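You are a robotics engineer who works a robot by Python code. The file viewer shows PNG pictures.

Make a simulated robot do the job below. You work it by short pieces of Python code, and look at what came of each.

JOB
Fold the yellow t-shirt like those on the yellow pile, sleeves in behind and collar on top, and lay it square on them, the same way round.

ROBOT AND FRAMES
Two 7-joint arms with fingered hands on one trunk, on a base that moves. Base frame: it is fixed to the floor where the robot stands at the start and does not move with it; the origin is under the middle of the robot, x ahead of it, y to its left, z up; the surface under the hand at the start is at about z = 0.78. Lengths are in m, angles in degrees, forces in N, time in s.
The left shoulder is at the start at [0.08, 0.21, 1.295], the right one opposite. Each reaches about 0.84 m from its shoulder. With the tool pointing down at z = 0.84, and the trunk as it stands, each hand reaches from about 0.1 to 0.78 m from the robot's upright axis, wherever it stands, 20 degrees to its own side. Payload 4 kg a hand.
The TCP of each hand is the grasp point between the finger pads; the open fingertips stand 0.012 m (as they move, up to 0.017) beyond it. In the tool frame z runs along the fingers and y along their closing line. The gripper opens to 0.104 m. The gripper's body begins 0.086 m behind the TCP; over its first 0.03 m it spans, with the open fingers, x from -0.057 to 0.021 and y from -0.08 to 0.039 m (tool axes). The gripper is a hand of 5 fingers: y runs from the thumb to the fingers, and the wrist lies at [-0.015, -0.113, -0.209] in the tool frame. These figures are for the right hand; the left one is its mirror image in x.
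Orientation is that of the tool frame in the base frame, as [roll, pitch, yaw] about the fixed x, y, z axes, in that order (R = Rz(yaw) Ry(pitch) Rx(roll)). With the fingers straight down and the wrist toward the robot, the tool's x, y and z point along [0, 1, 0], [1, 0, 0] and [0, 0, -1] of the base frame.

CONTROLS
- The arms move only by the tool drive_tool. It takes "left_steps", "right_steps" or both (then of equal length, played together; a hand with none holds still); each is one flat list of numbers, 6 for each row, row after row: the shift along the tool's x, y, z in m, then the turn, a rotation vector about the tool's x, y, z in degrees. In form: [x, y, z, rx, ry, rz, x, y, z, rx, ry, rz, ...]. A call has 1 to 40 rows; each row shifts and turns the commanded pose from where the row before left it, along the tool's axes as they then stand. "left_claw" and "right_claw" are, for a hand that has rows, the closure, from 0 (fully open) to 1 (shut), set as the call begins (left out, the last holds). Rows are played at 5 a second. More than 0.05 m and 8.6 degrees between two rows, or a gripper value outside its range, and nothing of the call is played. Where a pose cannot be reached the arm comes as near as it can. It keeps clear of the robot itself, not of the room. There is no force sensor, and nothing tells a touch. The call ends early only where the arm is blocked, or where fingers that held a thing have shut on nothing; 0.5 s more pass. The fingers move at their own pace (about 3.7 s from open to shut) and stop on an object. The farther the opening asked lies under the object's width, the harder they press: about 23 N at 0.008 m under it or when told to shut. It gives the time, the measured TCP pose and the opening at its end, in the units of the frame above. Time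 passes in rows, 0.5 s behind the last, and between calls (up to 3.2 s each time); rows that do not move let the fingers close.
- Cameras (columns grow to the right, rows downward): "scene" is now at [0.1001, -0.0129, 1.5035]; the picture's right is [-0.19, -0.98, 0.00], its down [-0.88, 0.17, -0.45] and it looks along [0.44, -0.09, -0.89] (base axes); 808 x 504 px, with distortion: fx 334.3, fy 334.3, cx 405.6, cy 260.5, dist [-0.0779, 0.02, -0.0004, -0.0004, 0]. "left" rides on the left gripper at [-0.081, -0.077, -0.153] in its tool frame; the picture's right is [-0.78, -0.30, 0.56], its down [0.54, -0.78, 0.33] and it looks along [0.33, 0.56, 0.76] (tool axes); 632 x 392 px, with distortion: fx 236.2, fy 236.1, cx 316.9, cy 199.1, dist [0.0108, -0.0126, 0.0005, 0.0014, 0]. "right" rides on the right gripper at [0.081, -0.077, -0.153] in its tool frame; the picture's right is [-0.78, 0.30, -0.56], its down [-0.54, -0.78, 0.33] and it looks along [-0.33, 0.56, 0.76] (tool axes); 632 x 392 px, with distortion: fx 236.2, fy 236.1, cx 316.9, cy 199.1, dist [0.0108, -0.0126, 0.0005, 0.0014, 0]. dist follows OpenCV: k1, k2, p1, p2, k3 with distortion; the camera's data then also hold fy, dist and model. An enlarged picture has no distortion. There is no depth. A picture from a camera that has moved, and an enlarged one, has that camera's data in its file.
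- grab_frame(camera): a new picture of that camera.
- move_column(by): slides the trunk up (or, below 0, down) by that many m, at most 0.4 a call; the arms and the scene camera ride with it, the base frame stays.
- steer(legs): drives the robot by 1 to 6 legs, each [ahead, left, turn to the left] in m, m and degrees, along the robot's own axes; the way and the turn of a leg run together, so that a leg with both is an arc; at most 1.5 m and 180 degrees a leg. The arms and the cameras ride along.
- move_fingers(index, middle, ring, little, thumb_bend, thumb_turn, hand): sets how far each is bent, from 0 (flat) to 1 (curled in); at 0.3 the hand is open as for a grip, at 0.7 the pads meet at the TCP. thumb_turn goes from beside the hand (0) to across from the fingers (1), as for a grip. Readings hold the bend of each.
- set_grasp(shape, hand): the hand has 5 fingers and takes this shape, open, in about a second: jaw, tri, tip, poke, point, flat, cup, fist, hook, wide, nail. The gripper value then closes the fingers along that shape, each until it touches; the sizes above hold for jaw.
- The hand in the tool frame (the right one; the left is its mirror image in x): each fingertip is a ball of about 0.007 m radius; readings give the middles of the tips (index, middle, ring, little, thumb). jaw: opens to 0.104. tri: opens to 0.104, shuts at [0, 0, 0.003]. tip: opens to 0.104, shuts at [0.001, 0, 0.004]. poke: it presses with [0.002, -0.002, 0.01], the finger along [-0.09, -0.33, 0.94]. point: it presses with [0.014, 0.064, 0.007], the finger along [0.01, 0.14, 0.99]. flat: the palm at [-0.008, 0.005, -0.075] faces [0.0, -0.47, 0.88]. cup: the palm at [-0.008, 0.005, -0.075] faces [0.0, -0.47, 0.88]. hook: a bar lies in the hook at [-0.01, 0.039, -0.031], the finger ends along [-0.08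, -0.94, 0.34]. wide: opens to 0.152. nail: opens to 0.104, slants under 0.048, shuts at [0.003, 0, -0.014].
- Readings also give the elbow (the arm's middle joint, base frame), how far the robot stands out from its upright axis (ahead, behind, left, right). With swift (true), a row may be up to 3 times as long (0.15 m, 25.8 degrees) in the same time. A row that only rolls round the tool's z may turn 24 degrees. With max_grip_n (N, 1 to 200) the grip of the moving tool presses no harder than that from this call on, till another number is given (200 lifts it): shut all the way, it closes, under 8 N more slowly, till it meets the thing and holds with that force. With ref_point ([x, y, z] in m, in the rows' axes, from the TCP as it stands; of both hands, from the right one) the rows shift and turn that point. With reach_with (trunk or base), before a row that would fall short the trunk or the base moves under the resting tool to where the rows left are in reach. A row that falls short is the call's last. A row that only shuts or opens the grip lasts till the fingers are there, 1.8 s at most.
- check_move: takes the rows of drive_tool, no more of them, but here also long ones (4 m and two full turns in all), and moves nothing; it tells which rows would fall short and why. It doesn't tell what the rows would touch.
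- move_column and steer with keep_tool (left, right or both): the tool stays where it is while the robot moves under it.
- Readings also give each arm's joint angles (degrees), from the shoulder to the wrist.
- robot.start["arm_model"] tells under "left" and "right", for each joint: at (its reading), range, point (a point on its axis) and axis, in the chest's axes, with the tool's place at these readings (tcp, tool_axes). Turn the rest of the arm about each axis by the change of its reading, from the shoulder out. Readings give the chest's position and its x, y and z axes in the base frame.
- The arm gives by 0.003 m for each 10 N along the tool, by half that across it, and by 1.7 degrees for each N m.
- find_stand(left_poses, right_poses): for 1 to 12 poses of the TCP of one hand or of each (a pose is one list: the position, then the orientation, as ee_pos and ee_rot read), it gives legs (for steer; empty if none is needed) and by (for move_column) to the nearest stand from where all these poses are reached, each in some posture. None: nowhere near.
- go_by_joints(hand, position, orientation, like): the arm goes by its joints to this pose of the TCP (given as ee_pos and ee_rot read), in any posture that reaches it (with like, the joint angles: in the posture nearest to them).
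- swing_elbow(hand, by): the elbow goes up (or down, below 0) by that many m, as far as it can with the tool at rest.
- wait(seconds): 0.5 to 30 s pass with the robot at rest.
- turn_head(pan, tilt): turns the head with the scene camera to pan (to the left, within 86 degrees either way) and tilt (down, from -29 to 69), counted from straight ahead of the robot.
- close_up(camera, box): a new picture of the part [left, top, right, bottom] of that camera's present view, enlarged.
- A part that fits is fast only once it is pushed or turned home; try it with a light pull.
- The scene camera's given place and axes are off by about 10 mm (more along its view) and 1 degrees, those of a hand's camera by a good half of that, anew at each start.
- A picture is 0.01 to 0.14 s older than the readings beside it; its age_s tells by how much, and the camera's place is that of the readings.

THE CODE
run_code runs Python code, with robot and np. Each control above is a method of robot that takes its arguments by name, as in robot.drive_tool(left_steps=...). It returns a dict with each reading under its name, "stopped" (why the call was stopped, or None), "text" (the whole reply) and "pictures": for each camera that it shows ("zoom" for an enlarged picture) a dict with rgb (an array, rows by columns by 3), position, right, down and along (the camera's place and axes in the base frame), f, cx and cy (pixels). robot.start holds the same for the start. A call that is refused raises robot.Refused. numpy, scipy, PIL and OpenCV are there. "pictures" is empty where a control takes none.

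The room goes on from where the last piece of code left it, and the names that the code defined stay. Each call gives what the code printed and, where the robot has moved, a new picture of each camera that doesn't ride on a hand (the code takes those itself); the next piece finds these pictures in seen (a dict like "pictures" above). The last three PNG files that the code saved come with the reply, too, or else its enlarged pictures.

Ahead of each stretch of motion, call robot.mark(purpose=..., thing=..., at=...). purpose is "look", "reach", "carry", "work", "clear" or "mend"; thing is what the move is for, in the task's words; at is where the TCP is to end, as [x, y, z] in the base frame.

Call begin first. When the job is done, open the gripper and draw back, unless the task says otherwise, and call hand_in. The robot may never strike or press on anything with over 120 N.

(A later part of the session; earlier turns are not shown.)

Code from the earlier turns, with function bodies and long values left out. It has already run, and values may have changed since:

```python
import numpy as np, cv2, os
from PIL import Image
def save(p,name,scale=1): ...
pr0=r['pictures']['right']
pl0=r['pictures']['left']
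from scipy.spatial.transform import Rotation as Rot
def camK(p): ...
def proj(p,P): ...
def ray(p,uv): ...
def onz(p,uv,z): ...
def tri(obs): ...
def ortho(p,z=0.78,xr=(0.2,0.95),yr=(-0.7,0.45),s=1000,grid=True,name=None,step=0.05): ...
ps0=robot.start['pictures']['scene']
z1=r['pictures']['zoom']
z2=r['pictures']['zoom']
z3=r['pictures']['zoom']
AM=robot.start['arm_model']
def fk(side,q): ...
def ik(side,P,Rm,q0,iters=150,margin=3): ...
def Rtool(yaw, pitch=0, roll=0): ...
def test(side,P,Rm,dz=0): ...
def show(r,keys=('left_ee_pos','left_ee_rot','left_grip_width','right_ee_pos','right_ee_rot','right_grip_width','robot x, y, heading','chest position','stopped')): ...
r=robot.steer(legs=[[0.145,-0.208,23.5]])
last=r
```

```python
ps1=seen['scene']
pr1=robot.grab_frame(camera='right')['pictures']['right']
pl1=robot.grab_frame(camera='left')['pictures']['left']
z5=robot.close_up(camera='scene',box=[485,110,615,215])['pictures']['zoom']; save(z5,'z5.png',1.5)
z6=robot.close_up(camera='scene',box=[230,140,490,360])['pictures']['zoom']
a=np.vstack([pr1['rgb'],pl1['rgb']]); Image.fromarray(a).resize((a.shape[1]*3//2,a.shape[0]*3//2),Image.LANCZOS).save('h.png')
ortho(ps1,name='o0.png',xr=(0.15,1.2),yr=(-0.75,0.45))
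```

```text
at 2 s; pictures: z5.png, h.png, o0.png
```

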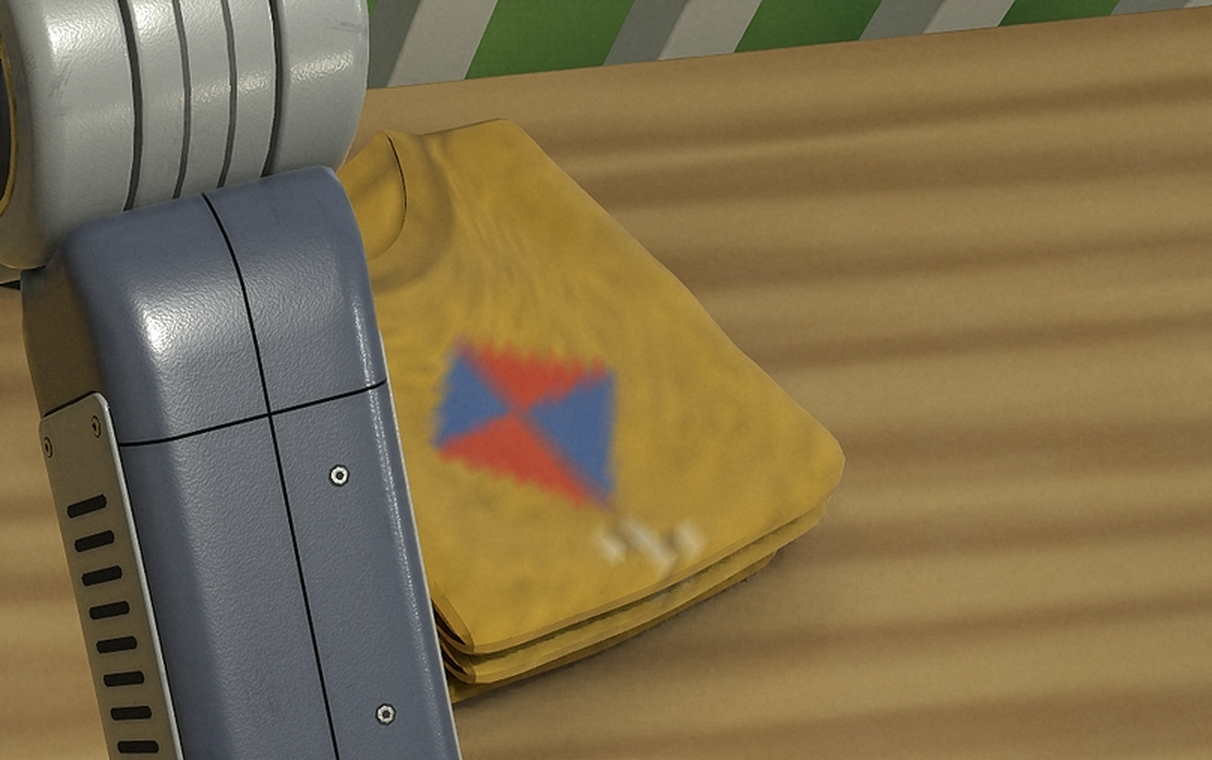

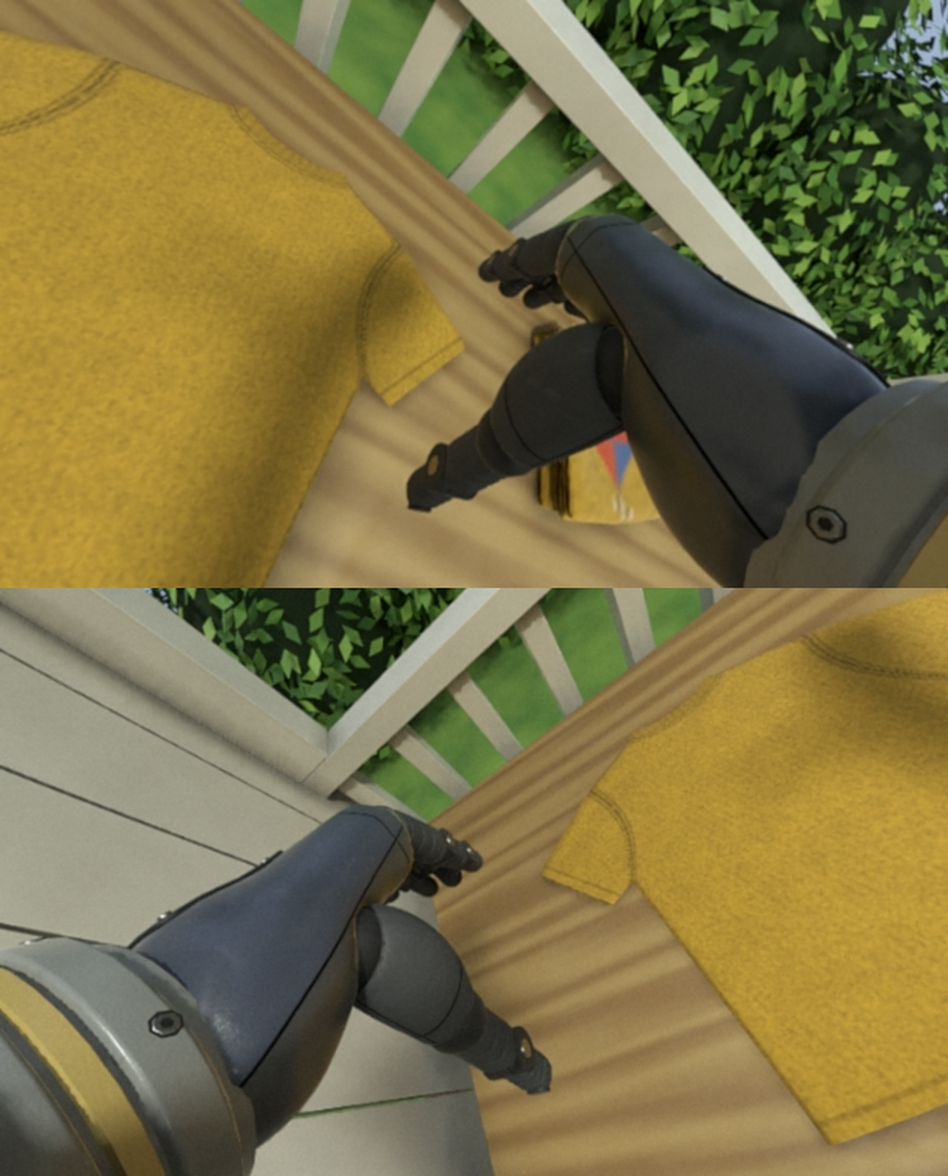

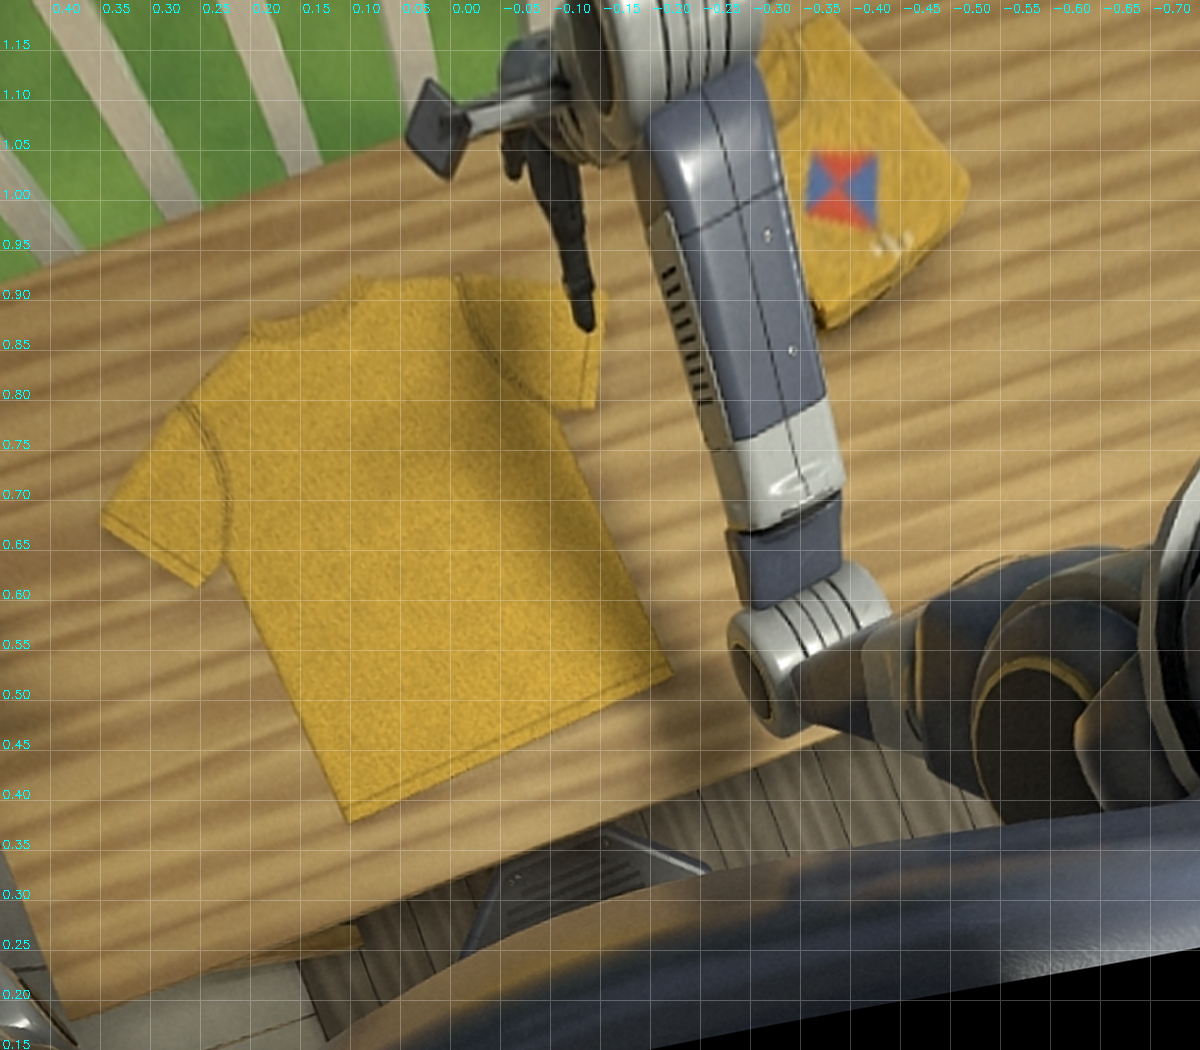

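```python
from scipy.optimize import least_squares
from scipy.ndimage import map_coordinates, gaussian_filter
def satim(p):
    a=gaussian_filter(p['rgb'].astype(float),(0.7,0.7,0))
    return (a[...,0]-a[...,2])/(a[...,0]+5)
V={'hL':(0.376,0.094),'hR':(0.522,-0.226),'aR':(0.785,-0.107),'cR':(0.791,-0.147),'tR':(0.912,-0.158),'sR':(0.927,-0.008),'nR':(0.922,0.085),'nL':(0.875,0.197),'sL':(0.799,0.263),'tL':(0.677,0.344),'cL':(0.612,0.248),'aL':(0.637,0.218)}
E=[('hL','hR'),('hR','aR'),('cR','tR'),('tR','sR'),('sL','tL'),('tL','cL'),('aL','hL'),('sR','nR'),('nL','sL')]
imgs=[('scene',ps0),('scene',ps1),('right',pr0),('right',pr1),('left',pl0),('left',pl1)]
def adj(p,x):
    q=dict(p); K,d,R,c=camK(p)
    R2=Rot.from_rotvec(x[:3]).as_matrix()@R
    q['right'],q['down'],q['along']=R2; q['position']=c+R.T@x[3:6]; return q
def edgepts(p,A,B,z,rng=0.03):
    S=satim(p); A=np.array(A);B=np.array(B); d=(B-A)/np.linalg.norm(B-A); n=np.array([d[1],-d[0]])
    cen=np.array([0.68,0.04]); 
    if n@((A+B)/2-cen)<0: n=-n
    out=[]
    for s in np.linspace(0.2,0.8,9):
        o=np.linspace(-rng,rng,121); P=np.c_[(A+s*(B-A))[None]+o[:,None]*n,np.full(121,z)]
        uv=proj(p,P); H,W=S.shape
        if (uv<3).any() or (uv[:,0]>W-4).any() or (uv[:,1]>H-4).any(): continue
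        v=map_coordinates(S,[uv[:,1],uv[:,0]],order=1); br=map_coordinates(p['rgb'][...,0].astype(float),[uv[:,1],uv[:,0]],order=1)
        if v.min()<0.3 or br.min()<70: continue
        hi=np.median(v[:12]); lo=np.median(v[-12:])
        if hi-lo<0.15: continue
        k=np.argmax(np.cumsum(v-(hi+lo)/2)); out.append(uv[k])
    return np.array(out)
obs=[]
for i,(c,p) in enumerate(imgs):
    for j,(a,b) in enumerate(E):
        e=edgepts(p,V[a],V[b],0.782,0.035 if c=='left' else 0.02)
        if len(e)>2: obs.append((i,j,e))
print([(i,j,len(e)) for i,j,e in obs])
cams=['scene','right','left']
def lin(a,b):
    A=np.array(V[a]);B=np.array(V[b]); d=(B-A)/np.linalg.norm(B-A); return (A+B)/2,d,np.array([d[1],-d[0]])
def res(x):
    out=[]; zt=x[18]
    for i,j,e in obs:
        c,p=imgs[i]; k=cams.index(c); P=onz(adj(p,x[6*k:6*k+6]),e,zt)[:,:2]
        if i%2: P=P+x[19:21]+x[21]*np.c_[-(P[:,1]+0.18),P[:,0]-0.18]
        m,d,n=lin(*E[j]); out.append(((P-m)@n-x[22+2*j]-x[23+2*j]*((P-m)@d))/0.0015)
    pri=np.r_[x[0:3]/0.012,x[3:6]/0.008,x[6:9]/0.007,x[9:12]/0.004,x[12:15]/0.007,x[15:18]/0.004,(zt-0.782)/0.006,x[19:21]/0.002,x[21]/0.003]
    return np.concatenate(out+[pri])
x0=np.zeros(22+2*len(E)); x0[18]=0.782
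s=least_squares(res,x0,loss='soft_l1'); xb=s.x
print(np.sqrt(np.mean(s.fun**2))); 
for k in range(3): print(cams[k],np.degrees(xb[6*k:6*k+3]).round(2),xb[6*k+3:6*k+6].round(4))
print(xb[18:22], np.sqrt(np.diag(np.linalg.inv(s.jac.T@s.jac)))[18])
CAL={cams[k]:xb[6*k:6*k+6] for k in range(3)}
def L(j):
    m,d,n=lin(*E[j]); dd=d+xb[23+2*j]*n; return m+xb[22+2*j]*n,dd/np.linalg.norm(dd)
def X(i,j):
    (a,d),(b,e)=L(i),L(j); t=np.linalg.solve(np.c_[d,-e],b-a); return a+t[0]*d
for nme,(i,j) in dict(hL=(0,6),hR=(0,1),tR=(2,3),tL=(4,5)).items(): print(nme,X(i,j).round(4))
print([np.degrees(np.arctan2(*L(j)[1][::-1])).round(1) for j in range(len(E))])
```

```text
[(0, 0, 9), (0, 1, 9), (0, 2, 4), (0, 3, 8), (0, 4, 9), (0, 5, 9), (0, 6, 9), (0, 7, 9), (0, 8, 9), (1, 0, 9), (1, 1, 9), (1, 2, 5), (1, 3, 7), (1, 4, 9), (1, 5, 9), (1, 6, 9), (1, 7, 9), (1, 8, 9), (2, 0, 6), (2, 1, 9), (2, 2, 9), (2, 3, 9), (2, 7, 9), (3, 1, 6), (3, 2, 9), (3, 3, 9), (3, 4, 6), (3, 7, 9), (3, 8, 9), (4, 1, 7), (4, 3, 7), (4, 4, 9), (4, 5, 9), (4, 6, 9), (5, 3, 4), (5, 4, 9), (5, 5, 9), (5, 6, 9), (5, 7, 9), (5, 8, 7)]
0.540417943717097
scene [ 0.43 -0.26  0.45] [-0.0015 -0.0026 -0.0023]
right [ 0.58 -0.17 -0.13] [-0.0004  0.0024  0.0035]
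left [-0.07  0.62  0.63] [-0.0057  0.0011  0.0027]
[ 7.94921061e-01 -3.28791760e-03  6.48940489e-04 -2.44268857e-04] 0.007445125894568557
hL [0.365  0.0938]
hR [ 0.5135 -0.2262]
tR [ 0.8914 -0.1608]
tL [0.6589 0.341 ]
[np.float64(-65.1), np.float64(25.0), np.float64(-7.2), np.float64(85.1), np.float64(145.5), np.float64(-123.5), np.float64(-155.0), np.float64(94.4), np.float64(136.3)]
at 2 s; pictures: none, as the robot has not moved
```

```python
def cal(p,c): return adj(p,CAL[c])
a1,a5,a2=cal(z1,'scene'),cal(z5,'scene'),cal(z2,'right')
f=lambda *a:np.array(a)/1.5
print('collarR',tri([(a1,f(378,215)),(a5,f(386,131)),(a2,f(487,189))]))
print('shR',tri([(a1,f(487,168)),(a5,f(503,119)),(a2,f(568,235))]))
print('kite top',tri([(a1,f(537,388)),(a5,f(460,343)),(a2,f(511,383))]))
print('collarL',tri([(a1,f(213,348)),(a2,f(340,153))]))
print('shL',tri([(a1,f(195,425)),(a2,f(290,185))]))
print('nearL',tri([(a5,f(472,648)),(cal(pr1,'right'),f(566,515))]))
for zz in (0.84,0.85):
    C=np.vstack([onz(a1,[f(195,425)],zz),onz(a5,[f(503,119),f(848,455),f(472,650)],zz)])
    print(zz,C.round(3),[np.linalg.norm(C[i]-C[(i+1)%4]).round(3) for i in range(4)],[np.degrees(np.arctan2(*(C[i]-C[(i+1)%4])[1::-1])).round(1) for i in range(4)])
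A=ortho(a1,z=0.845,xr=(0.75,1.2),yr=(-0.6,-0.15),s=1500); B=ortho(a5,z=0.845,xr=(0.75,1.2),yr=(-0.6,-0.15),s=1500)
Image.fromarray(np.hstack([A,B])).save('p.png')
```

```text
collarR (array([ 1.08994738, -0.31255675,  0.8410554 ]), [np.float64(0.0015603977245337941), np.float64(0.0010779634213427844), np.float64(0.0004850815720966505)])
shR (array([ 1.09490095, -0.35640014,  0.85085268]), [np.float64(0.0009164925057666356), np.float64(0.0014964404706462743), np.float64(0.0010801971838946462)])
kite top (array([ 0.97590396, -0.34567367,  0.84547379]), [np.float64(0.0011102963672130481), np.float64(0.0005120417725592669), np.float64(0.0006182195752493597)])
collarL (array([ 1.01443794, -0.2326554 ,  0.84696295]), [np.float64(0.0002333805030030044), np.float64(0.00023338050300308338)])
shL (array([ 0.9838145 , -0.22001531,  0.83969793]), [np.float64(0.00016385441023207417), np.float64(0.00016385441023213438)])
nearL (array([ 0.83548487, -0.35845966,  0.83774948]), [np.float64(0.0016381461440873478), np.float64(0.0016381461440871442)])
0.84 [[ 0.983 -0.22   0.84 ]
 [ 1.111 -0.359  0.84 ]
 [ 0.958 -0.494  0.84 ]
 [ 0.835 -0.359  0.84 ]] [np.float64(0.189), np.float64(0.204), np.float64(0.183), np.float64(0.203)] [np.float64(132.4), np.float64(41.4), np.float64(-47.7), np.float64(-137.0)]
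0.85 [[ 0.97  -0.217  0.85 ]
 [ 1.098 -0.356  0.85 ]
 [ 0.948 -0.489  0.85 ]
 [ 0.826 -0.355  0.85 ]] [np.float64(0.189), np.float64(0.201), np.float64(0.18), np.float64(0.2)] [np.float64(132.6), np.float64(41.4), np.float64(-47.7), np.float64(-136.1)]
at 2 s; pictures: p.png
```

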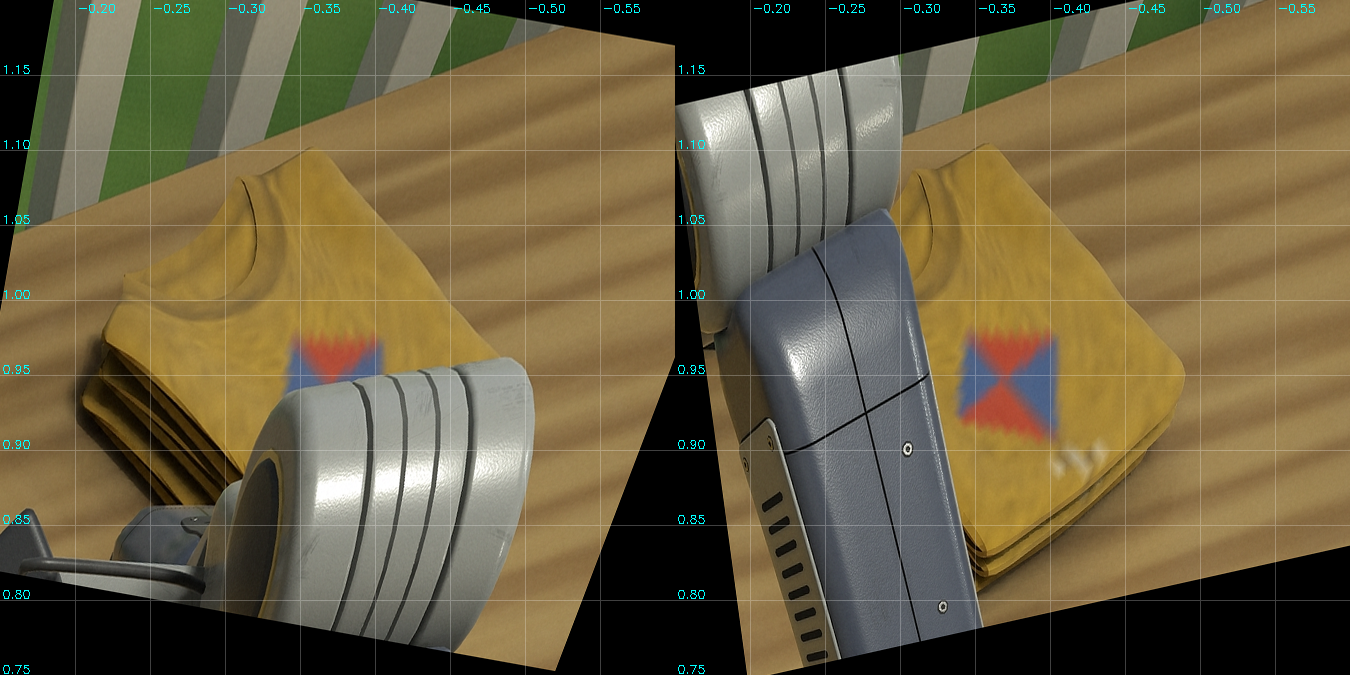

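```python
class Fr:
    def __init__(s,o,a): s.o=np.array(o,float); s.a=a; s.u=np.array([np.cos(np.radians(a)),np.sin(np.radians(a))]); s.v=np.array([-s.u[1],s.u[0]])
    def __call__(s,u,v,z): return np.r_[s.o+u*s.u+v*s.v,z]
    def inv(s,P): P=np.asarray(P,float); d=P[...,:2]-s.o; return np.stack([d@s.u,d@s.v,P[...,2]],-1)
S=Fr([0.4425,-0.0668],25.0)
def orthoF(p,F,z,ur,vr,s=1500,step=0.05,name=None):
    W=int(round((vr[1]-vr[0])*s)); H=int(round((ur[1]-ur[0])*s))
    Vv,U=np.meshgrid(vr[1]-np.arange(W)/s,ur[1]-np.arange(H)/s)
    P=np.c_[F.o+U.ravel()[:,None]*F.u+Vv.ravel()[:,None]*F.v,np.full(U.size,z)]
    uv=proj(p,P).astype(np.float32)
    im=cv2.remap(np.ascontiguousarray(p['rgb']),uv[:,0].reshape(H,W),uv[:,1].reshape(H,W),cv2.INTER_CUBIC)
    ov=im.copy(); us=np.arange(np.ceil(ur[0]/step)*step,ur[1],step); vs=np.arange(np.ceil(vr[0]/step)*step,vr[1],step)
    for x in us: r=int(round((ur[1]-x)*s)); cv2.line(ov,(0,r),(W,r),(255,255,255),1)
    for y in vs: c=int(round((vr[1]-y)*s)); cv2.line(ov,(c,0),(c,H),(255,255,255),1)
    im=cv2.addWeighted(im,0.75,ov,0.25,0)
    for x in us: r=int(round((ur[1]-x)*s)); cv2.putText(im,'%.2f'%x,(2,r-2),0,0.45,(0,255,255),1)
    for y in vs: c=int(round((vr[1]-y)*s)); cv2.putText(im,'%.2f'%y,(c+2,12),0,0.45,(0,255,255),1)
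    if name: Image.fromarray(im).save(name)
    return im
orthoF(cal(z6,'scene'),S,0.793,(-0.06,0.55),(-0.32,0.32),s=1800,name='s.png')
z7=robot.close_up(camera='right',box=[335,255,455,365])['pictures']['zoom']; save(z7,'z7.png',1.5)
```

```text
at 2 s; pictures: s.png, z7.png
```

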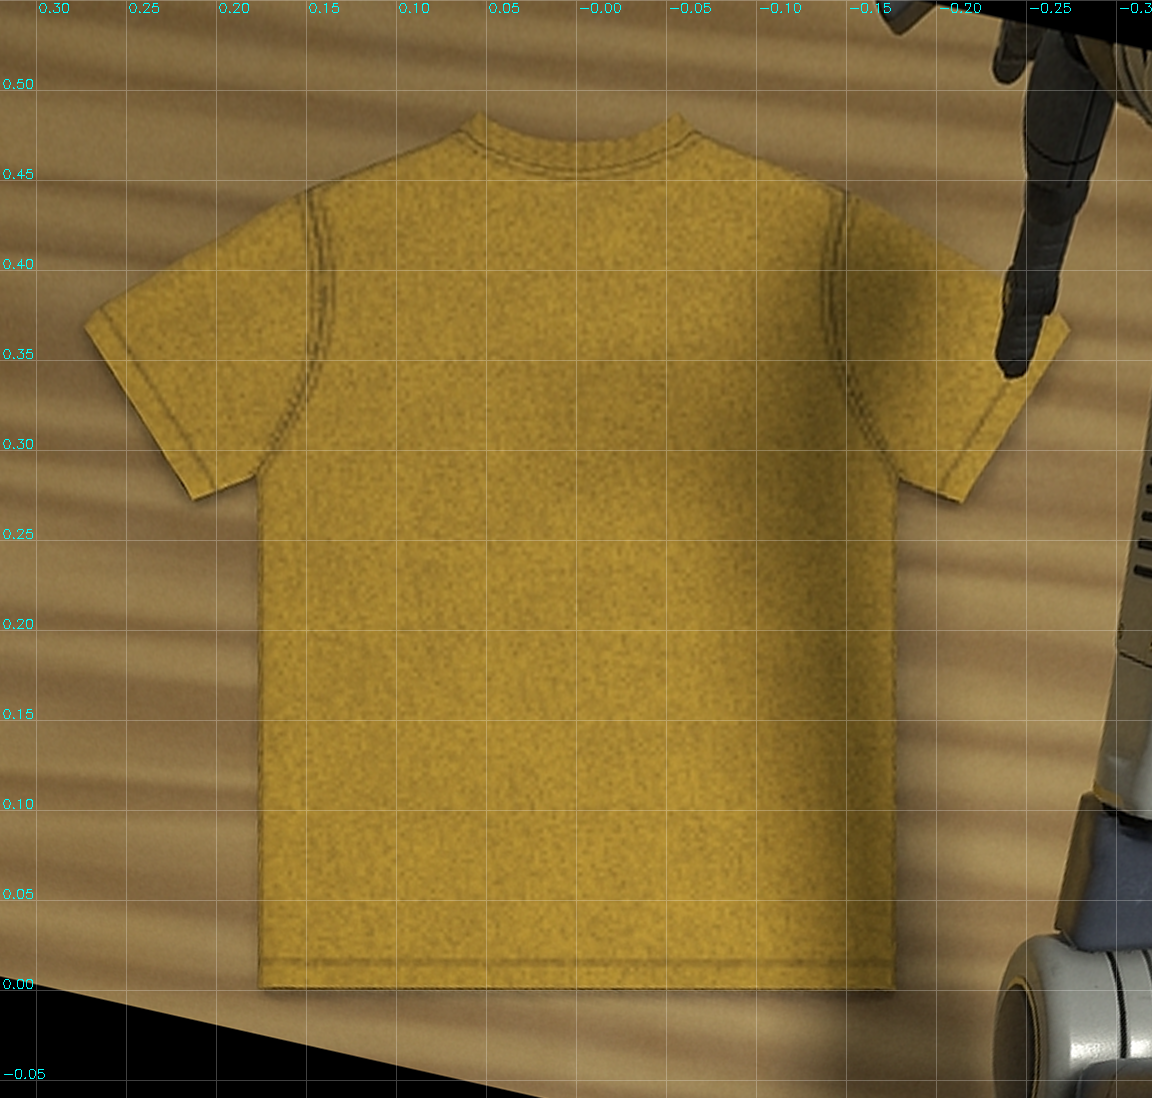

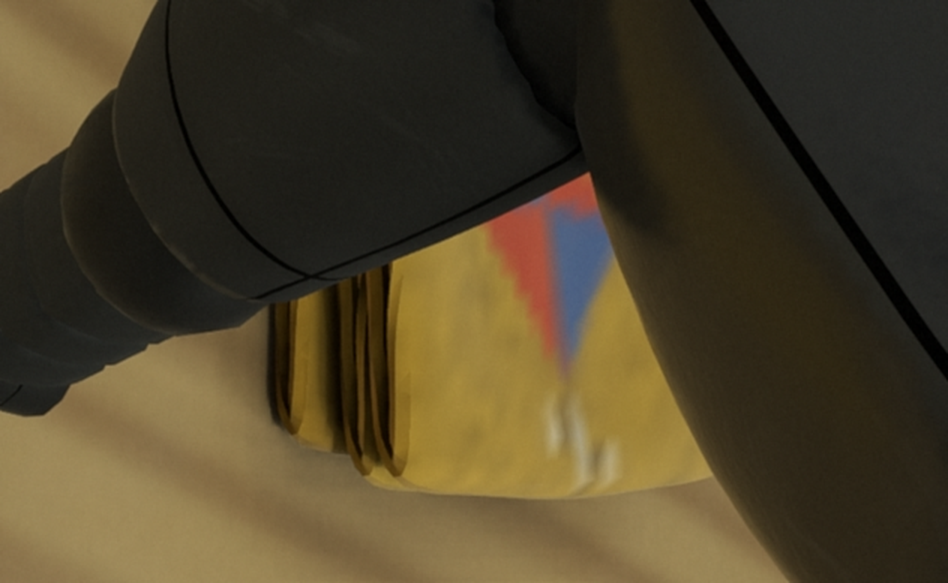

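```python
from scipy.spatial.transform import Slerp
from scipy.interpolate import PchipInterpolator
def meas(r,s): return np.array(r[s+'_ee_pos'],float),Rot.from_euler('xyz',r[s+'_ee_rot'],degrees=True).as_matrix()
CMD={}
def sync(r):
    for s in ('left','right'): CMD[s]=meas(r,s)
def rows(start,poses):
    p,R=start; out=[]
    for q,Q in poses:
        out+=list(R.T@(q-p))+list(np.degrees(Rot.from_matrix(R.T@Q).as_rotvec())); p,R=q,Q
    return [round(float(x),6) for x in out]
def ease(n,k=0.6):
    t=np.arange(1,n+1)/n; return (1-k)*t+k*(3*t**2-2*t**3)
def path(start,wps,n,k=0.6,ts=None):
    P=np.array([start[0]]+[w[0] for w in wps]); Rs=Rot.from_matrix(np.array([start[1]]+[w[1] for w in wps]))
    if ts is None:
        d=np.linalg.norm(np.diff(P,axis=0),axis=1)+0.15*(Rs[1:]*Rs[:-1].inv()).magnitude()+1e-6; ts=np.r_[0,np.cumsum(d)]/d.sum()
    ts=np.array(ts,float); ts[-1]=1; t=np.clip(ease(n,k),0,1)
    pp=PchipInterpolator(ts,P)(t) if len(P)>2 else P[0]+t[:,None]*(P[1]-P[0])
    return list(zip(pp,Slerp(ts,Rs)(t).as_matrix()))
def chk(left=None,right=None):
    kw={}
    for s,ps in (('left',left),('right',right)):
        if ps is not None:
            rw=rows(CMD[s],ps); a=np.array(rw).reshape(-1,6); print(s,'max step',np.linalg.norm(a[:,:3],axis=1).max().round(3),np.linalg.norm(a[:,3:],axis=1).max().round(1)); kw[s+'_steps']=rw
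    r=robot.check_move(**kw); print(r['text']); return r
def go(left=None,right=None,lc=None,rc=None,quiet=False,**kw):
    global last
    for s,ps,c in (('left',left,lc),('right',right,rc)):
        if ps is not None:
            kw[s+'_steps']=rows(CMD[s],ps)
            if c is not None: kw[s+'_claw']=float(c)
    r=robot.drive_tool(**kw); last=r
    for s,ps in (('left',left),('right',right)):
        if ps is not None: CMD[s]=ps[-1]
    if r['stopped']: print('STOPPED',r['stopped']); print(r['text'])
    if not quiet: rep(r)
    return r
def rep(r,F=None):
    F=F or S
    for s in ('left','right'):
        p,R=meas(r,s); tips=p+np.array(r[s+'_fingertips'])@R.T
        print(s,'uvz',F.inv(p).round(4),'err mm',((p-CMD[s][0])*1000).round(1),'deg %.1f'%np.degrees(Rot.from_matrix(R@CMD[s][1].T).magnitude()),'w',r[s+'_grip_width'],'tipz',(tips[:,2]-0.007).round(4),'bend',r[s+'_bend'])
def RS(yaw,pitch=0,roll=0,F=None): return Rtool((F or S).a+yaw,pitch,roll)
robot.mark(purpose='reach',thing='left sleeve and left hem corner of the yellow t-shirt',at=list(S(0.36,0.235,0.85)))
r=robot.move_column(by=-0.12); last=r; sync(r); show(r)
Lh=(S(0.36,0.235,0.85),RS(-90,0,10)); Rh=(S(0.025,0.155,0.85),RS(90,0,0))
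pl=path(CMD['left'],[(S(0.30,0.25,0.92),RS(-55,0,6)),Lh],18); pr=path(CMD['right'],[(S(0.12,0.0,0.88),RS(52)),Rh],18)
chk(pl,pr)
```

```text
left_ee_pos [0.4769, 0.2387, 0.9666] | left_ee_rot [-179.9, 0.0, 112.9] | left_grip_width 0.1037 | right_ee_pos [0.7556, -0.1215, 0.8794] | right_ee_rot [180.0, 0.0, 113.0] | right_grip_width 0.1037 | robot x, y, heading [0.179, -0.1766, 23.1] | chest position [0.1798, -0.1763, 1.1762] | stopped None
left max step 0.017 6.3
right max step 0.03 6.9
every row is in reach
left fingertips at the last pose, as now bent (base frame): [[0.688, 0.243, 0.844], [0.704, 0.249, 0.846], [0.719, 0.255, 0.853], [0.728, 0.263, 0.875], [0.644, 0.352, 0.846]]
right fingertips at the last pose, as now bent (base frame): [[0.369, 0.134, 0.846], [0.384, 0.142, 0.845], [0.399, 0.149, 0.849], [0.414, 0.154, 0.868], [0.424, 0.03, 0.847]]
at 4 s; pictures: scene
```

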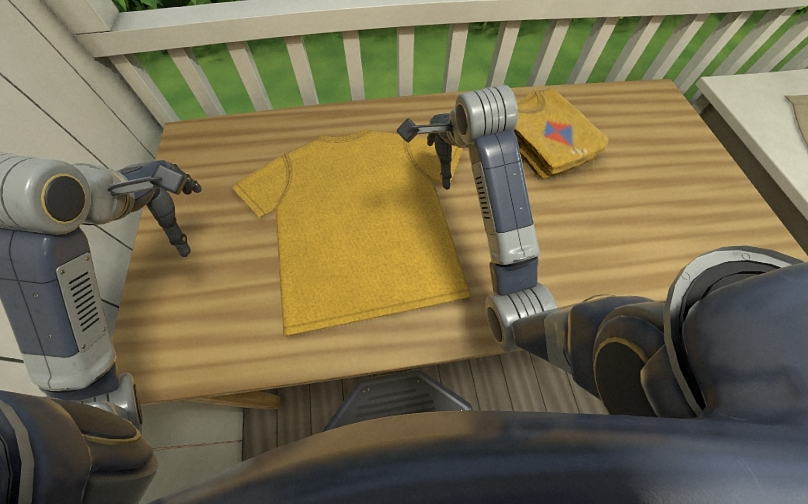

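```python
ps2=seen['scene']; pr2=robot.grab_frame(camera='right')['pictures']['right']; pl2=robot.grab_frame(camera='left')['pictures']['left']
z8=robot.close_up(camera='scene',box=[500,80,620,190])['pictures']['zoom']
V0=dict(V)
imgs=[('scene',ps0,0),('scene',ps1,1),('right',pr0,0),('right',pr1,1),('left',pl0,0),('left',pl1,1),('scene',ps2,1),('right',pr2,1),('left',pl2,1)]
Vs={'hL':(0,0.177),'hR':(0,-0.177),'aR':(0.285,-0.178),'cR':(0.271,-0.215),'tR':(0.367,-0.275),'sR':(0.442,-0.152),'nR':(0.477,-0.068),'nL':(0.478,0.065),'sL':(0.443,0.153),'tL':(0.369,0.274),'cL':(0.272,0.213),'aL':(0.286,0.177)}
V={k:tuple(S(*v,0)[:2]) for k,v in Vs.items()}
def fit():
    global obs,xb,CAL
    obs=[]
    for i,(c,p,st) in enumerate(imgs):
        for j,(a,b) in enumerate(E):
            e=edgepts(cal(p,c),V[a],V[b],xb[18],0.012)
            if len(e)>2: obs.append((i,j,e))
    def res(x):
        out=[]; zt=x[18]
        for i,j,e in obs:
            c,p,st=imgs[i]; k=cams.index(c); P=onz(adj(p,x[6*k:6*k+6]),e,zt)[:,:2]
            if not st: P=P+x[19:21]+x[21]*np.c_[-(P[:,1]+0.18),P[:,0]-0.18]
            m,d,n=lin(*E[j]); rr=((P-m)@n-x[22+2*j]-x[23+2*j]*((P-m)@d))/0.002; out.append(np.sign(rr)*np.sqrt(2*(np.sqrt(1+rr**2)-1)))
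        pri=np.r_[x[0:3]/0.012,x[3:6]/0.008,x[6:9]/0.007,x[9:12]/0.004,x[12:15]/0.007,x[15:18]/0.004,(zt-0.784)/0.015,x[19:21]/0.003,x[21]/0.004]
        return np.concatenate(out+[pri])
    x0=xb.copy(); x0[22:]=0
    s=least_squares(res,x0); xb=s.x
    print('rms',np.sqrt(np.mean(s.fun**2)),'z',xb[18:22].round(4),np.sqrt(np.diag(np.linalg.inv(s.jac.T@s.jac)))[18].round(4))
    for k in range(3): print(cams[k],np.degrees(xb[6*k:6*k+3]).round(2),xb[6*k+3:6*k+6].round(4))
    CAL={cams[k]:xb[6*k:6*k+6] for k in range(3)}
    for nme,(i,j) in dict(hL=(0,6),hR=(0,1),tR=(2,3),tL=(4,5)).items(): print(nme,S.inv(np.r_[X(i,j),0]).round(4))
fit()
r=go(pl,pr,lc=0.62,rc=0.66)
print(r['left_fingertips'],r['right_fingertips'],r['left_elbow'],r['right_elbow'])
def hands(name='h.png',sc=1.5):
    a=robot.grab_frame(camera='left')['pictures']['left']; b=robot.grab_frame(camera='right')['pictures']['right']
    im=np.vstack([a['rgb'],b['rgb']]); Image.fromarray(im).resize((int(im.shape[1]*sc),int(im.shape[0]*sc)),Image.LANCZOS).save(name); return a,b
pl3,pr3=hands()
```

```text
rms 0.3473142712543024 z [ 0.7853  0.0014 -0.0009  0.0009] 0.0032
scene [ 0.5 -0.4  0.4] [ 0.0014  0.0007 -0.0118]
right [ 0.86 -0.32 -0.02] [0.0021 0.0039 0.0052]
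left [0.1  0.6  0.55] [-0.0063  0.0015  0.002 ]
hL [-0.0042  0.1775  0.    ]
hR [-0.0056 -0.1837  0.    ]
tR [ 0.3729 -0.2866  0.    ]
tL [0.3743 0.28   0.    ]
left uvz [0.3599 0.2361 0.8477] err mm [-0.6  1.  -2.3] deg 0.2 w 0.0408 tipz [0.8353 0.8399 0.8457 0.8599 0.8376] bend [0.55, 0.55, 0.55, 0.54, 0.54, 1.0]
right uvz [0.0248 0.1549 0.8488] err mm [-0.2 -0.1 -1.2] deg 0.3 w 0.0365 tipz [0.8378 0.8383 0.8414 0.8538 0.8391] bend [0.57, 0.56, 0.56, 0.56, 0.55, 1.0]
[[-0.0061, 0.0257, 0.0045], [0.011, 0.0268, 0.0028], [0.0274, 0.0276, -0.0002], [0.0416, 0.03, -0.0121], [-0.0001, -0.0267, 0.003]] [[0.0064, 0.0249, 0.004], [-0.0116, 0.0251, 0.0034], [-0.0277, 0.0258, 0.0003], [-0.0424, 0.0278, -0.0122], [0.0003, -0.0264, 0.0027]] [0.329, 0.264, 1.039] [0.423, -0.265, 0.897]
at 9 s; pictures: scene, h.png
```

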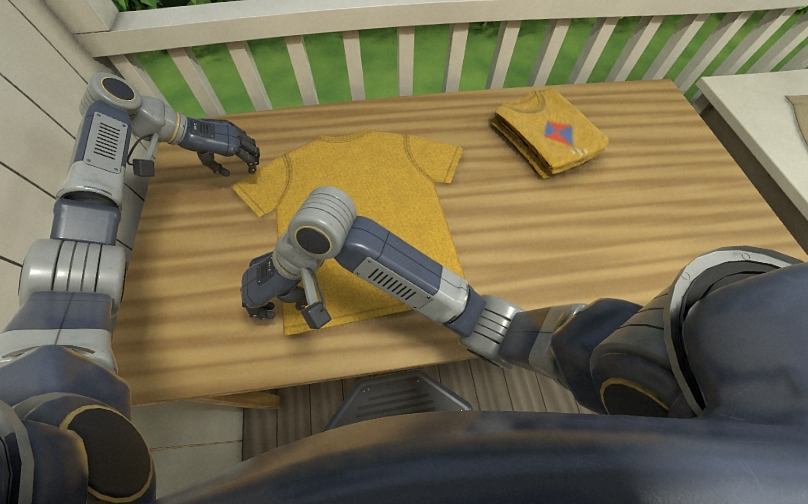

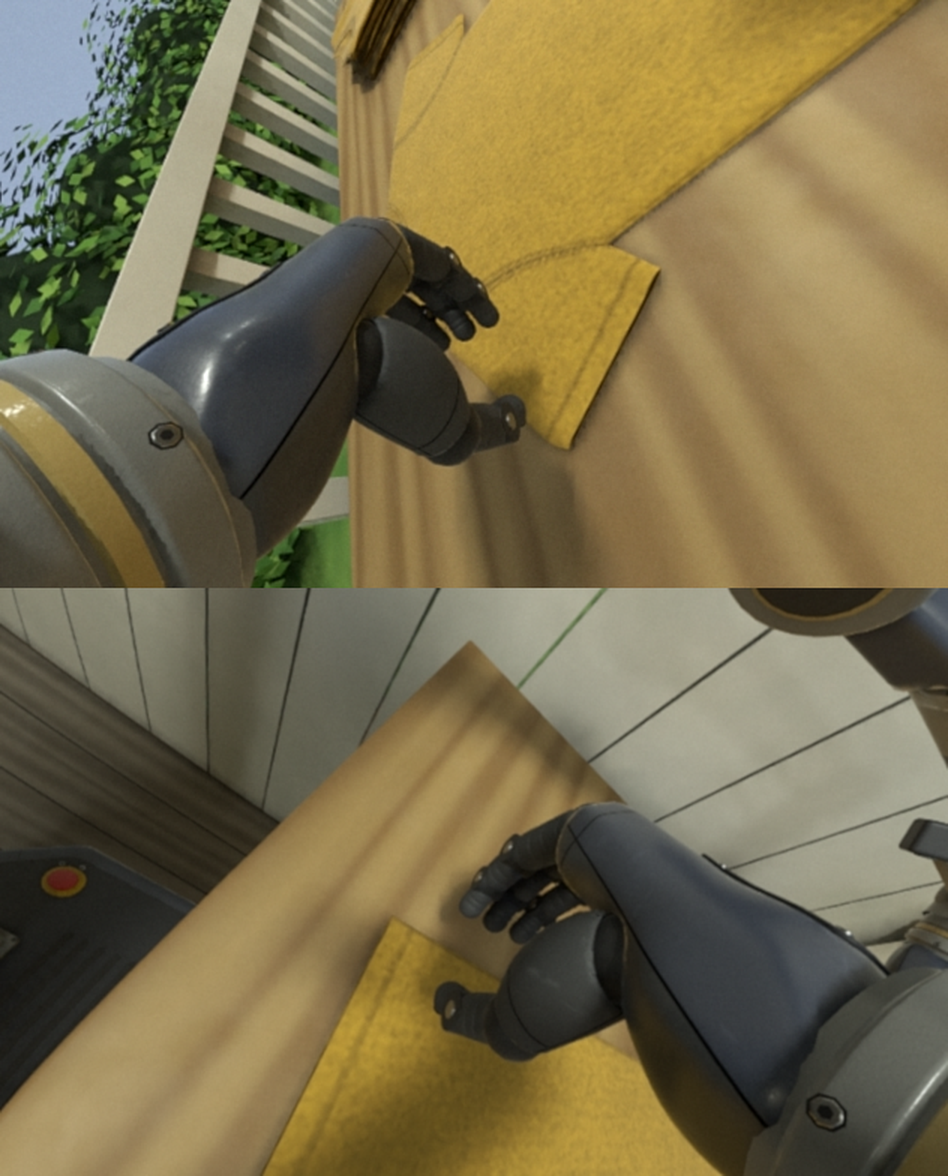

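```python
ps3=seen['scene']
z9=robot.close_up(camera='scene',box=[470,75,625,195])['pictures']['zoom']; save(z9,'z9.png',1.5)
imgs+=[('left',pl3,1),('right',pr3,1)]
fit(); fit()
print([(i,j,len(e)) for i,j,e in obs if i>=9])
zc=xb[18]
A=orthoF(cal(pl3,'left'),S,zc,(0.22,0.48),(0.1,0.34),s=2500,step=0.02); B=orthoF(cal(pr3,'right'),S,zc,(-0.1,0.16),(0.04,0.28),s=2500,step=0.02)
Image.fromarray(np.hstack([A,B])).save('p.png')
```

```text
Traceback (most recent call last):
  File "code14", line 5, in <module>
    fit(); fit()
    ~~~^^
  File "code13", line 25, in fit
    print('rms',np.sqrt(np.mean(s.fun**2)),'z',xb[18:22].round(4),np.sqrt(np.diag(np.linalg.inv(s.jac.T@s.jac)))[18].round(4))
                                                                                  ~~~~~~~~~~~~~^^^^^^^^^^^^^^^
numpy.linalg.LinAlgError: Singular matrix
at 9 s; pictures: z9.png
```

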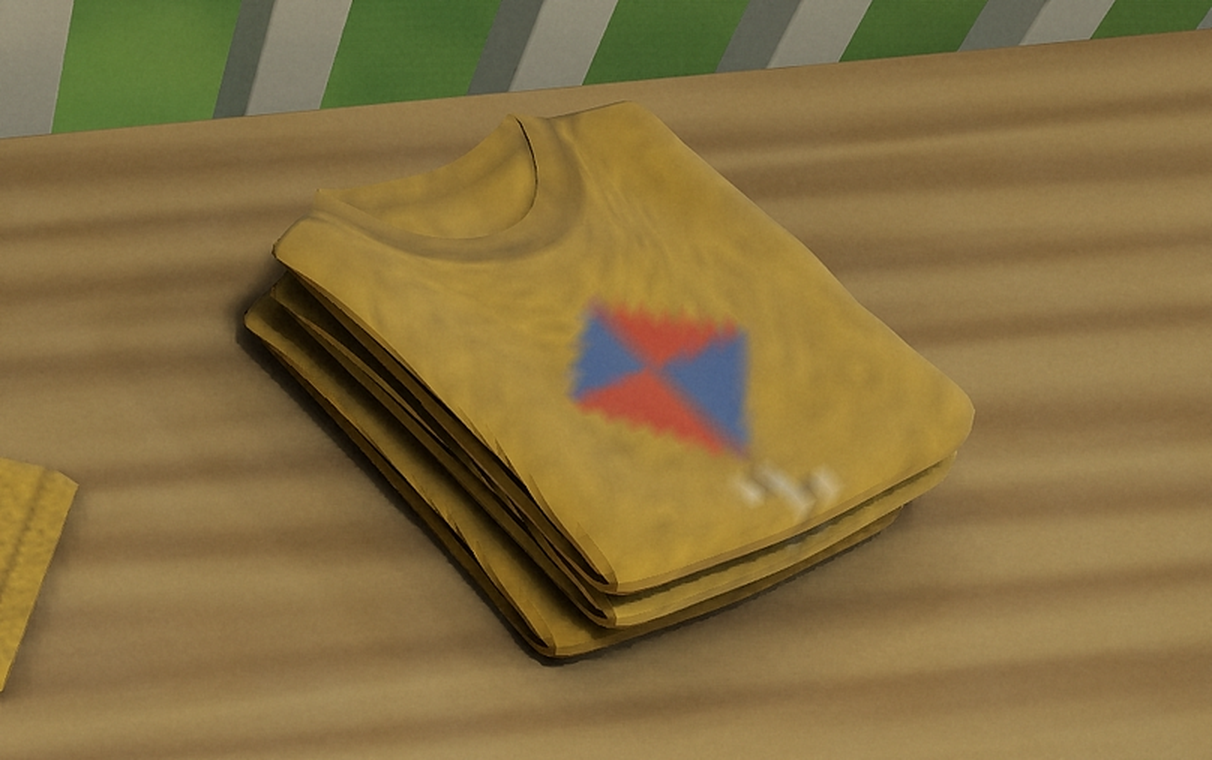

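```python
V={k:tuple(S(v[0]*1.025-0.005,v[1]*1.022-0.003,0)[:2]) for k,v in Vs.items()}
def fit(rng=0.018):
    global obs,xb,CAL
    obs=[]
    for i,(c,p,st) in enumerate(imgs):
        for j,(a,b) in enumerate(E):
            e=edgepts(cal(p,c),V[a],V[b],xb[18],rng)
            if len(e)>2: obs.append((i,j,e))
    def res(x):
        out=[]; zt=x[18]
        for i,j,e in obs:
            c,p,st=imgs[i]; k=cams.index(c); P=onz(adj(p,x[6*k:6*k+6]),e,zt)[:,:2]
            if not st: P=P+x[19:21]+x[21]*np.c_[-(P[:,1]+0.18),P[:,0]-0.18]
            m,d,n=lin(*E[j]); rr=((P-m)@n-x[22+2*j]-x[23+2*j]*((P-m)@d))/0.002; out.append(np.sign(rr)*np.sqrt(2*(np.sqrt(1+rr**2)-1)))
        pri=np.r_[x[0:3]/0.012,x[3:6]/0.008,x[6:9]/0.007,x[9:12]/0.004,x[12:15]/0.007,x[15:18]/0.004,(zt-0.784)/0.015,x[19:21]/0.003,x[21]/0.004,x[22:]/0.05]
        return np.concatenate(out+[pri])
    x0=xb.copy(); x0[22:]=0
    s=least_squares(res,x0); xb=s.x
    print('rms',np.sqrt(np.mean(s.fun**2)),'z',xb[18:22].round(4),np.sqrt(np.diag(np.linalg.pinv(s.jac.T@s.jac)))[18].round(4))
    for k in range(3): print(cams[k],np.degrees(xb[6*k:6*k+3]).round(2),xb[6*k+3:6*k+6].round(4))
    CAL={cams[k]:xb[6*k:6*k+6] for k in range(3)}
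    for nme,(i,j) in dict(hL=(0,6),hR=(0,1),tR=(2,3),tL=(4,5)).items(): print(nme,S.inv(np.r_[X(i,j),0]).round(4))
xb[18]=0.7853
for k in range(3): xb[6*k:6*k+6]=CAL[cams[k]]
fit(); 
print([(i,j,len(e)) for i,j,e in obs if i>=6])
zc=xb[18]
A=orthoF(cal(pl3,'left'),S,zc,(0.22,0.48),(0.1,0.34),s=2500,step=0.02); B=orthoF(cal(pr3,'right'),S,zc,(-0.1,0.16),(0.04,0.28),s=2500,step=0.02)
Image.fromarray(np.hstack([A,B])).save('p.png')
```

```text
rms 0.37609177544030686 z [ 7.826e-01  1.200e-03  5.000e-04 -1.000e-04] 0.0028
scene [ 0.51 -0.46  0.37] [ 0.0017 -0.0006 -0.0131]
right [ 0.98 -0.45  0.05] [0.0032 0.002  0.0064]
left [0.05 0.64 0.55] [-0.0063  0.0004  0.0026]
hL [-0.0017  0.1774  0.    ]
hR [-0.0044 -0.1858  0.    ]
tR [ 0.3766 -0.2901  0.    ]
tL [0.3783 0.2799 0.    ]
[(6, 0, 9), (6, 1, 9), (6, 4, 8), (6, 5, 9), (6, 6, 9), (6, 7, 7), (6, 8, 7), (7, 1, 4), (7, 2, 9), (7, 3, 5), (7, 7, 9), (8, 4, 9), (8, 5, 9), (8, 6, 9), (8, 8, 7), (9, 4, 3), (9, 5, 3), (9, 6, 5), (10, 0, 3), (10, 6, 3)]
at 9 s; pictures: p.png
```

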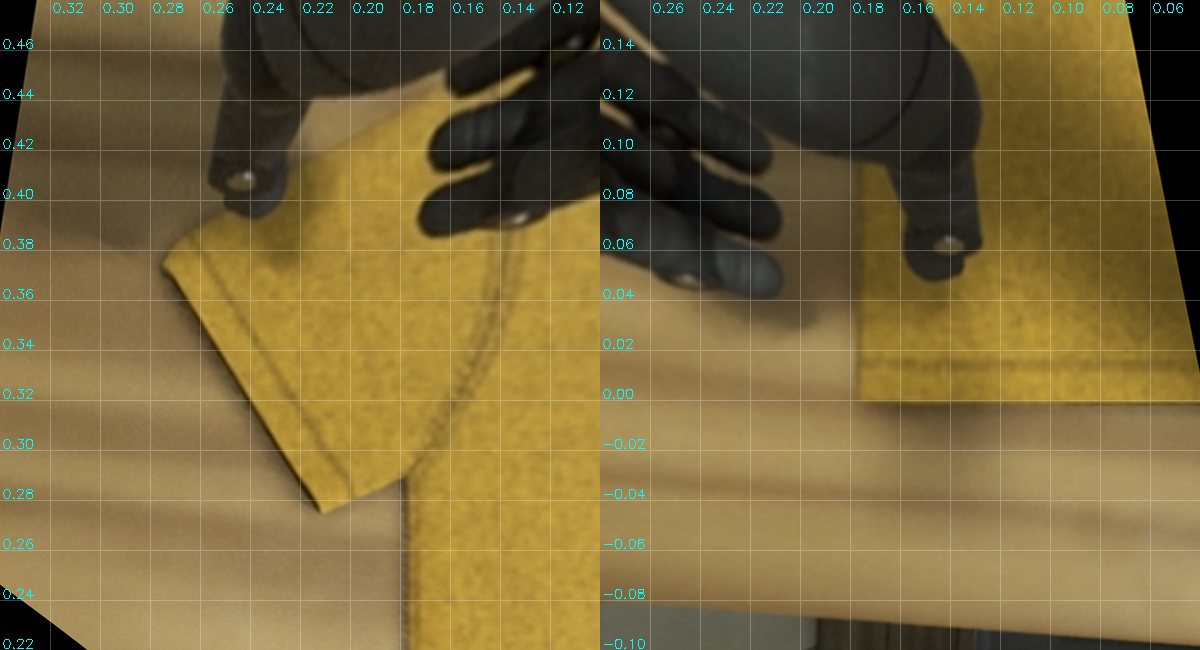

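```python
Lg=(S(0.367,0.238,0.7975),RS(-90,0,7)); Rg=(S(0.02,0.153,0.7965),RS(90,0,0))
pl=path(CMD['left'],[Lg],7,k=1); pr=path(CMD['right'],[Rg],7,k=1)
chk(pl,pr)
r=go(pl,pr,lc=0.62,rc=0.70)
print(r['left_fingertips'],r['right_fingertips'])
a,b=hands()
```

```text
left max step 0.011 0.6
right max step 0.011 0.0
every row is in reach
left fingertips at the last pose, as now bent (base frame): [[0.68, 0.278, 0.791], [0.695, 0.284, 0.794], [0.709, 0.291, 0.799], [0.723, 0.294, 0.813], [0.663, 0.328, 0.793]]
right fingertips at the last pose, as now bent (base frame): [[0.379, 0.1, 0.791], [0.394, 0.107, 0.791], [0.408, 0.115, 0.795], [0.421, 0.123, 0.807], [0.406, 0.056, 0.792]]
left uvz [0.3665 0.2388 0.7955] err mm [-0.7  0.5 -2. ] deg 0.1 w 0.0408 tipz [0.7832 0.787  0.792  0.8056 0.7856] bend [0.55, 0.55, 0.55, 0.54, 0.54, 1.0]
right uvz [0.0193 0.1529 0.7955] err mm [-0.6 -0.4 -1. ] deg 0.3 w 0.0306 tipz [0.7842 0.7843 0.7887 0.7996 0.7851] bend [0.58, 0.58, 0.58, 0.58, 0.59, 1.0]
[[-0.0061, 0.0257, 0.0045], [0.011, 0.0268, 0.0028], [0.0274, 0.0276, -0.0002], [0.0416, 0.03, -0.0121], [-0.0001, -0.0267, 0.003]] [[0.0056, 0.0232, 0.0043], [-0.0109, 0.0239, 0.0041], [-0.0267, 0.0223, -0.0003], [-0.0427, 0.0247, -0.0113], [-0.0001, -0.0234, 0.0034]]
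at 11 s; pictures: scene, h.png
```

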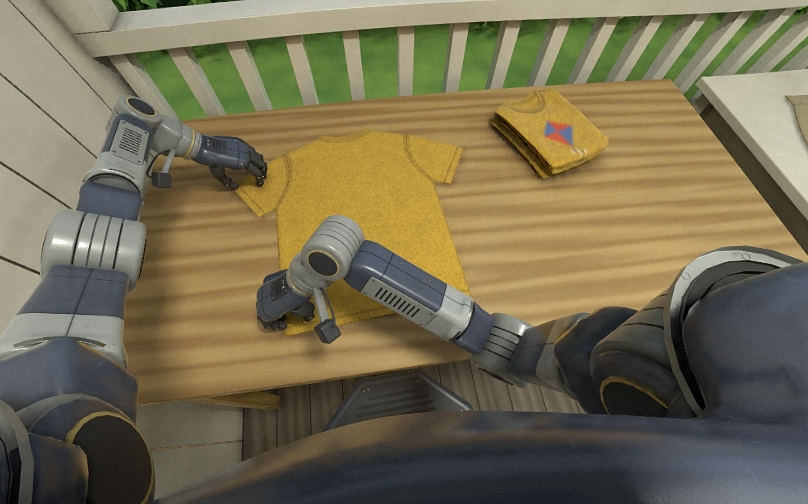

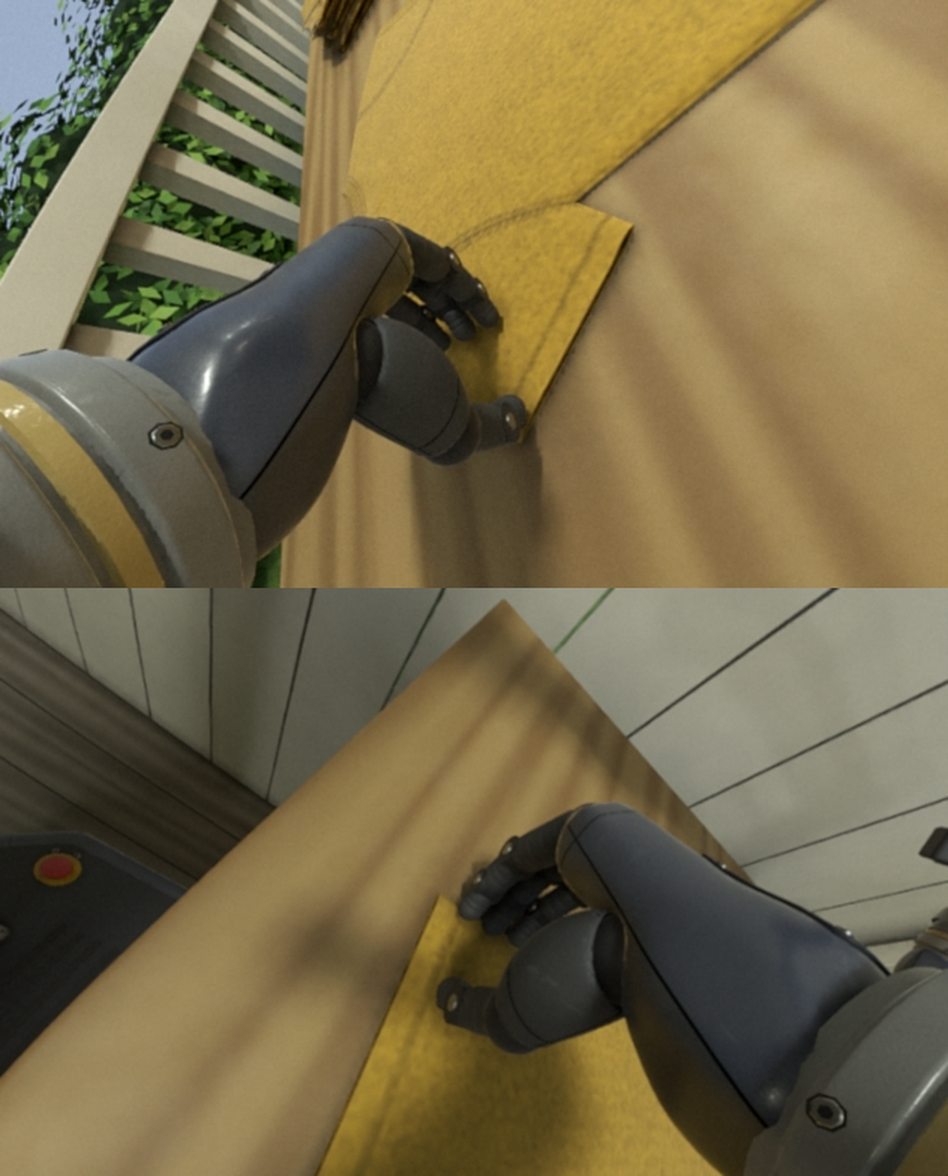

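```python
Lg=(S(0.367,0.238,0.7925),RS(-90,2.5,6)); Rg=(S(0.02,0.153,0.7915),RS(90,0.5,0))
r=go(path(CMD['left'],[Lg],2,k=0),path(CMD['right'],[Rg],2,k=0))
def zooms(name='zz.png',lb=(250,170,410,330),rb=(230,150,390,310)):
    a=robot.close_up(camera='left',box=list(lb))['pictures']['zoom']; b=robot.close_up(camera='right',box=list(rb))['pictures']['zoom']
    h=max(a['rgb'].shape[0],b['rgb'].shape[0]); pad=lambda x:np.pad(x,((0,h-x.shape[0]),(0,0),(0,0)))
    im=np.hstack([pad(a['rgb']),pad(b['rgb'])]); s=1400/im.shape[1]
    Image.fromarray(im).resize((1400,int(h*s)),Image.LANCZOS).save(name); return a,b
zooms()
```

```text
left uvz [0.3655 0.2379 0.7941] err mm [-1.3 -0.7  1.6] deg 0.6 w 0.0398 tipz [0.7829 0.7865 0.7914 0.8048 0.7833] bend [0.55, 0.55, 0.55, 0.54, 0.55, 1.0]
right uvz [0.0195 0.1528 0.7932] err mm [-0.4 -0.4  1.7] deg 0.2 w 0.0317 tipz [0.7821 0.7823 0.7867 0.7977 0.7826] bend [0.58, 0.58, 0.58, 0.58, 0.58, 1.0]
at 12 s; pictures: scene, zz.png
```

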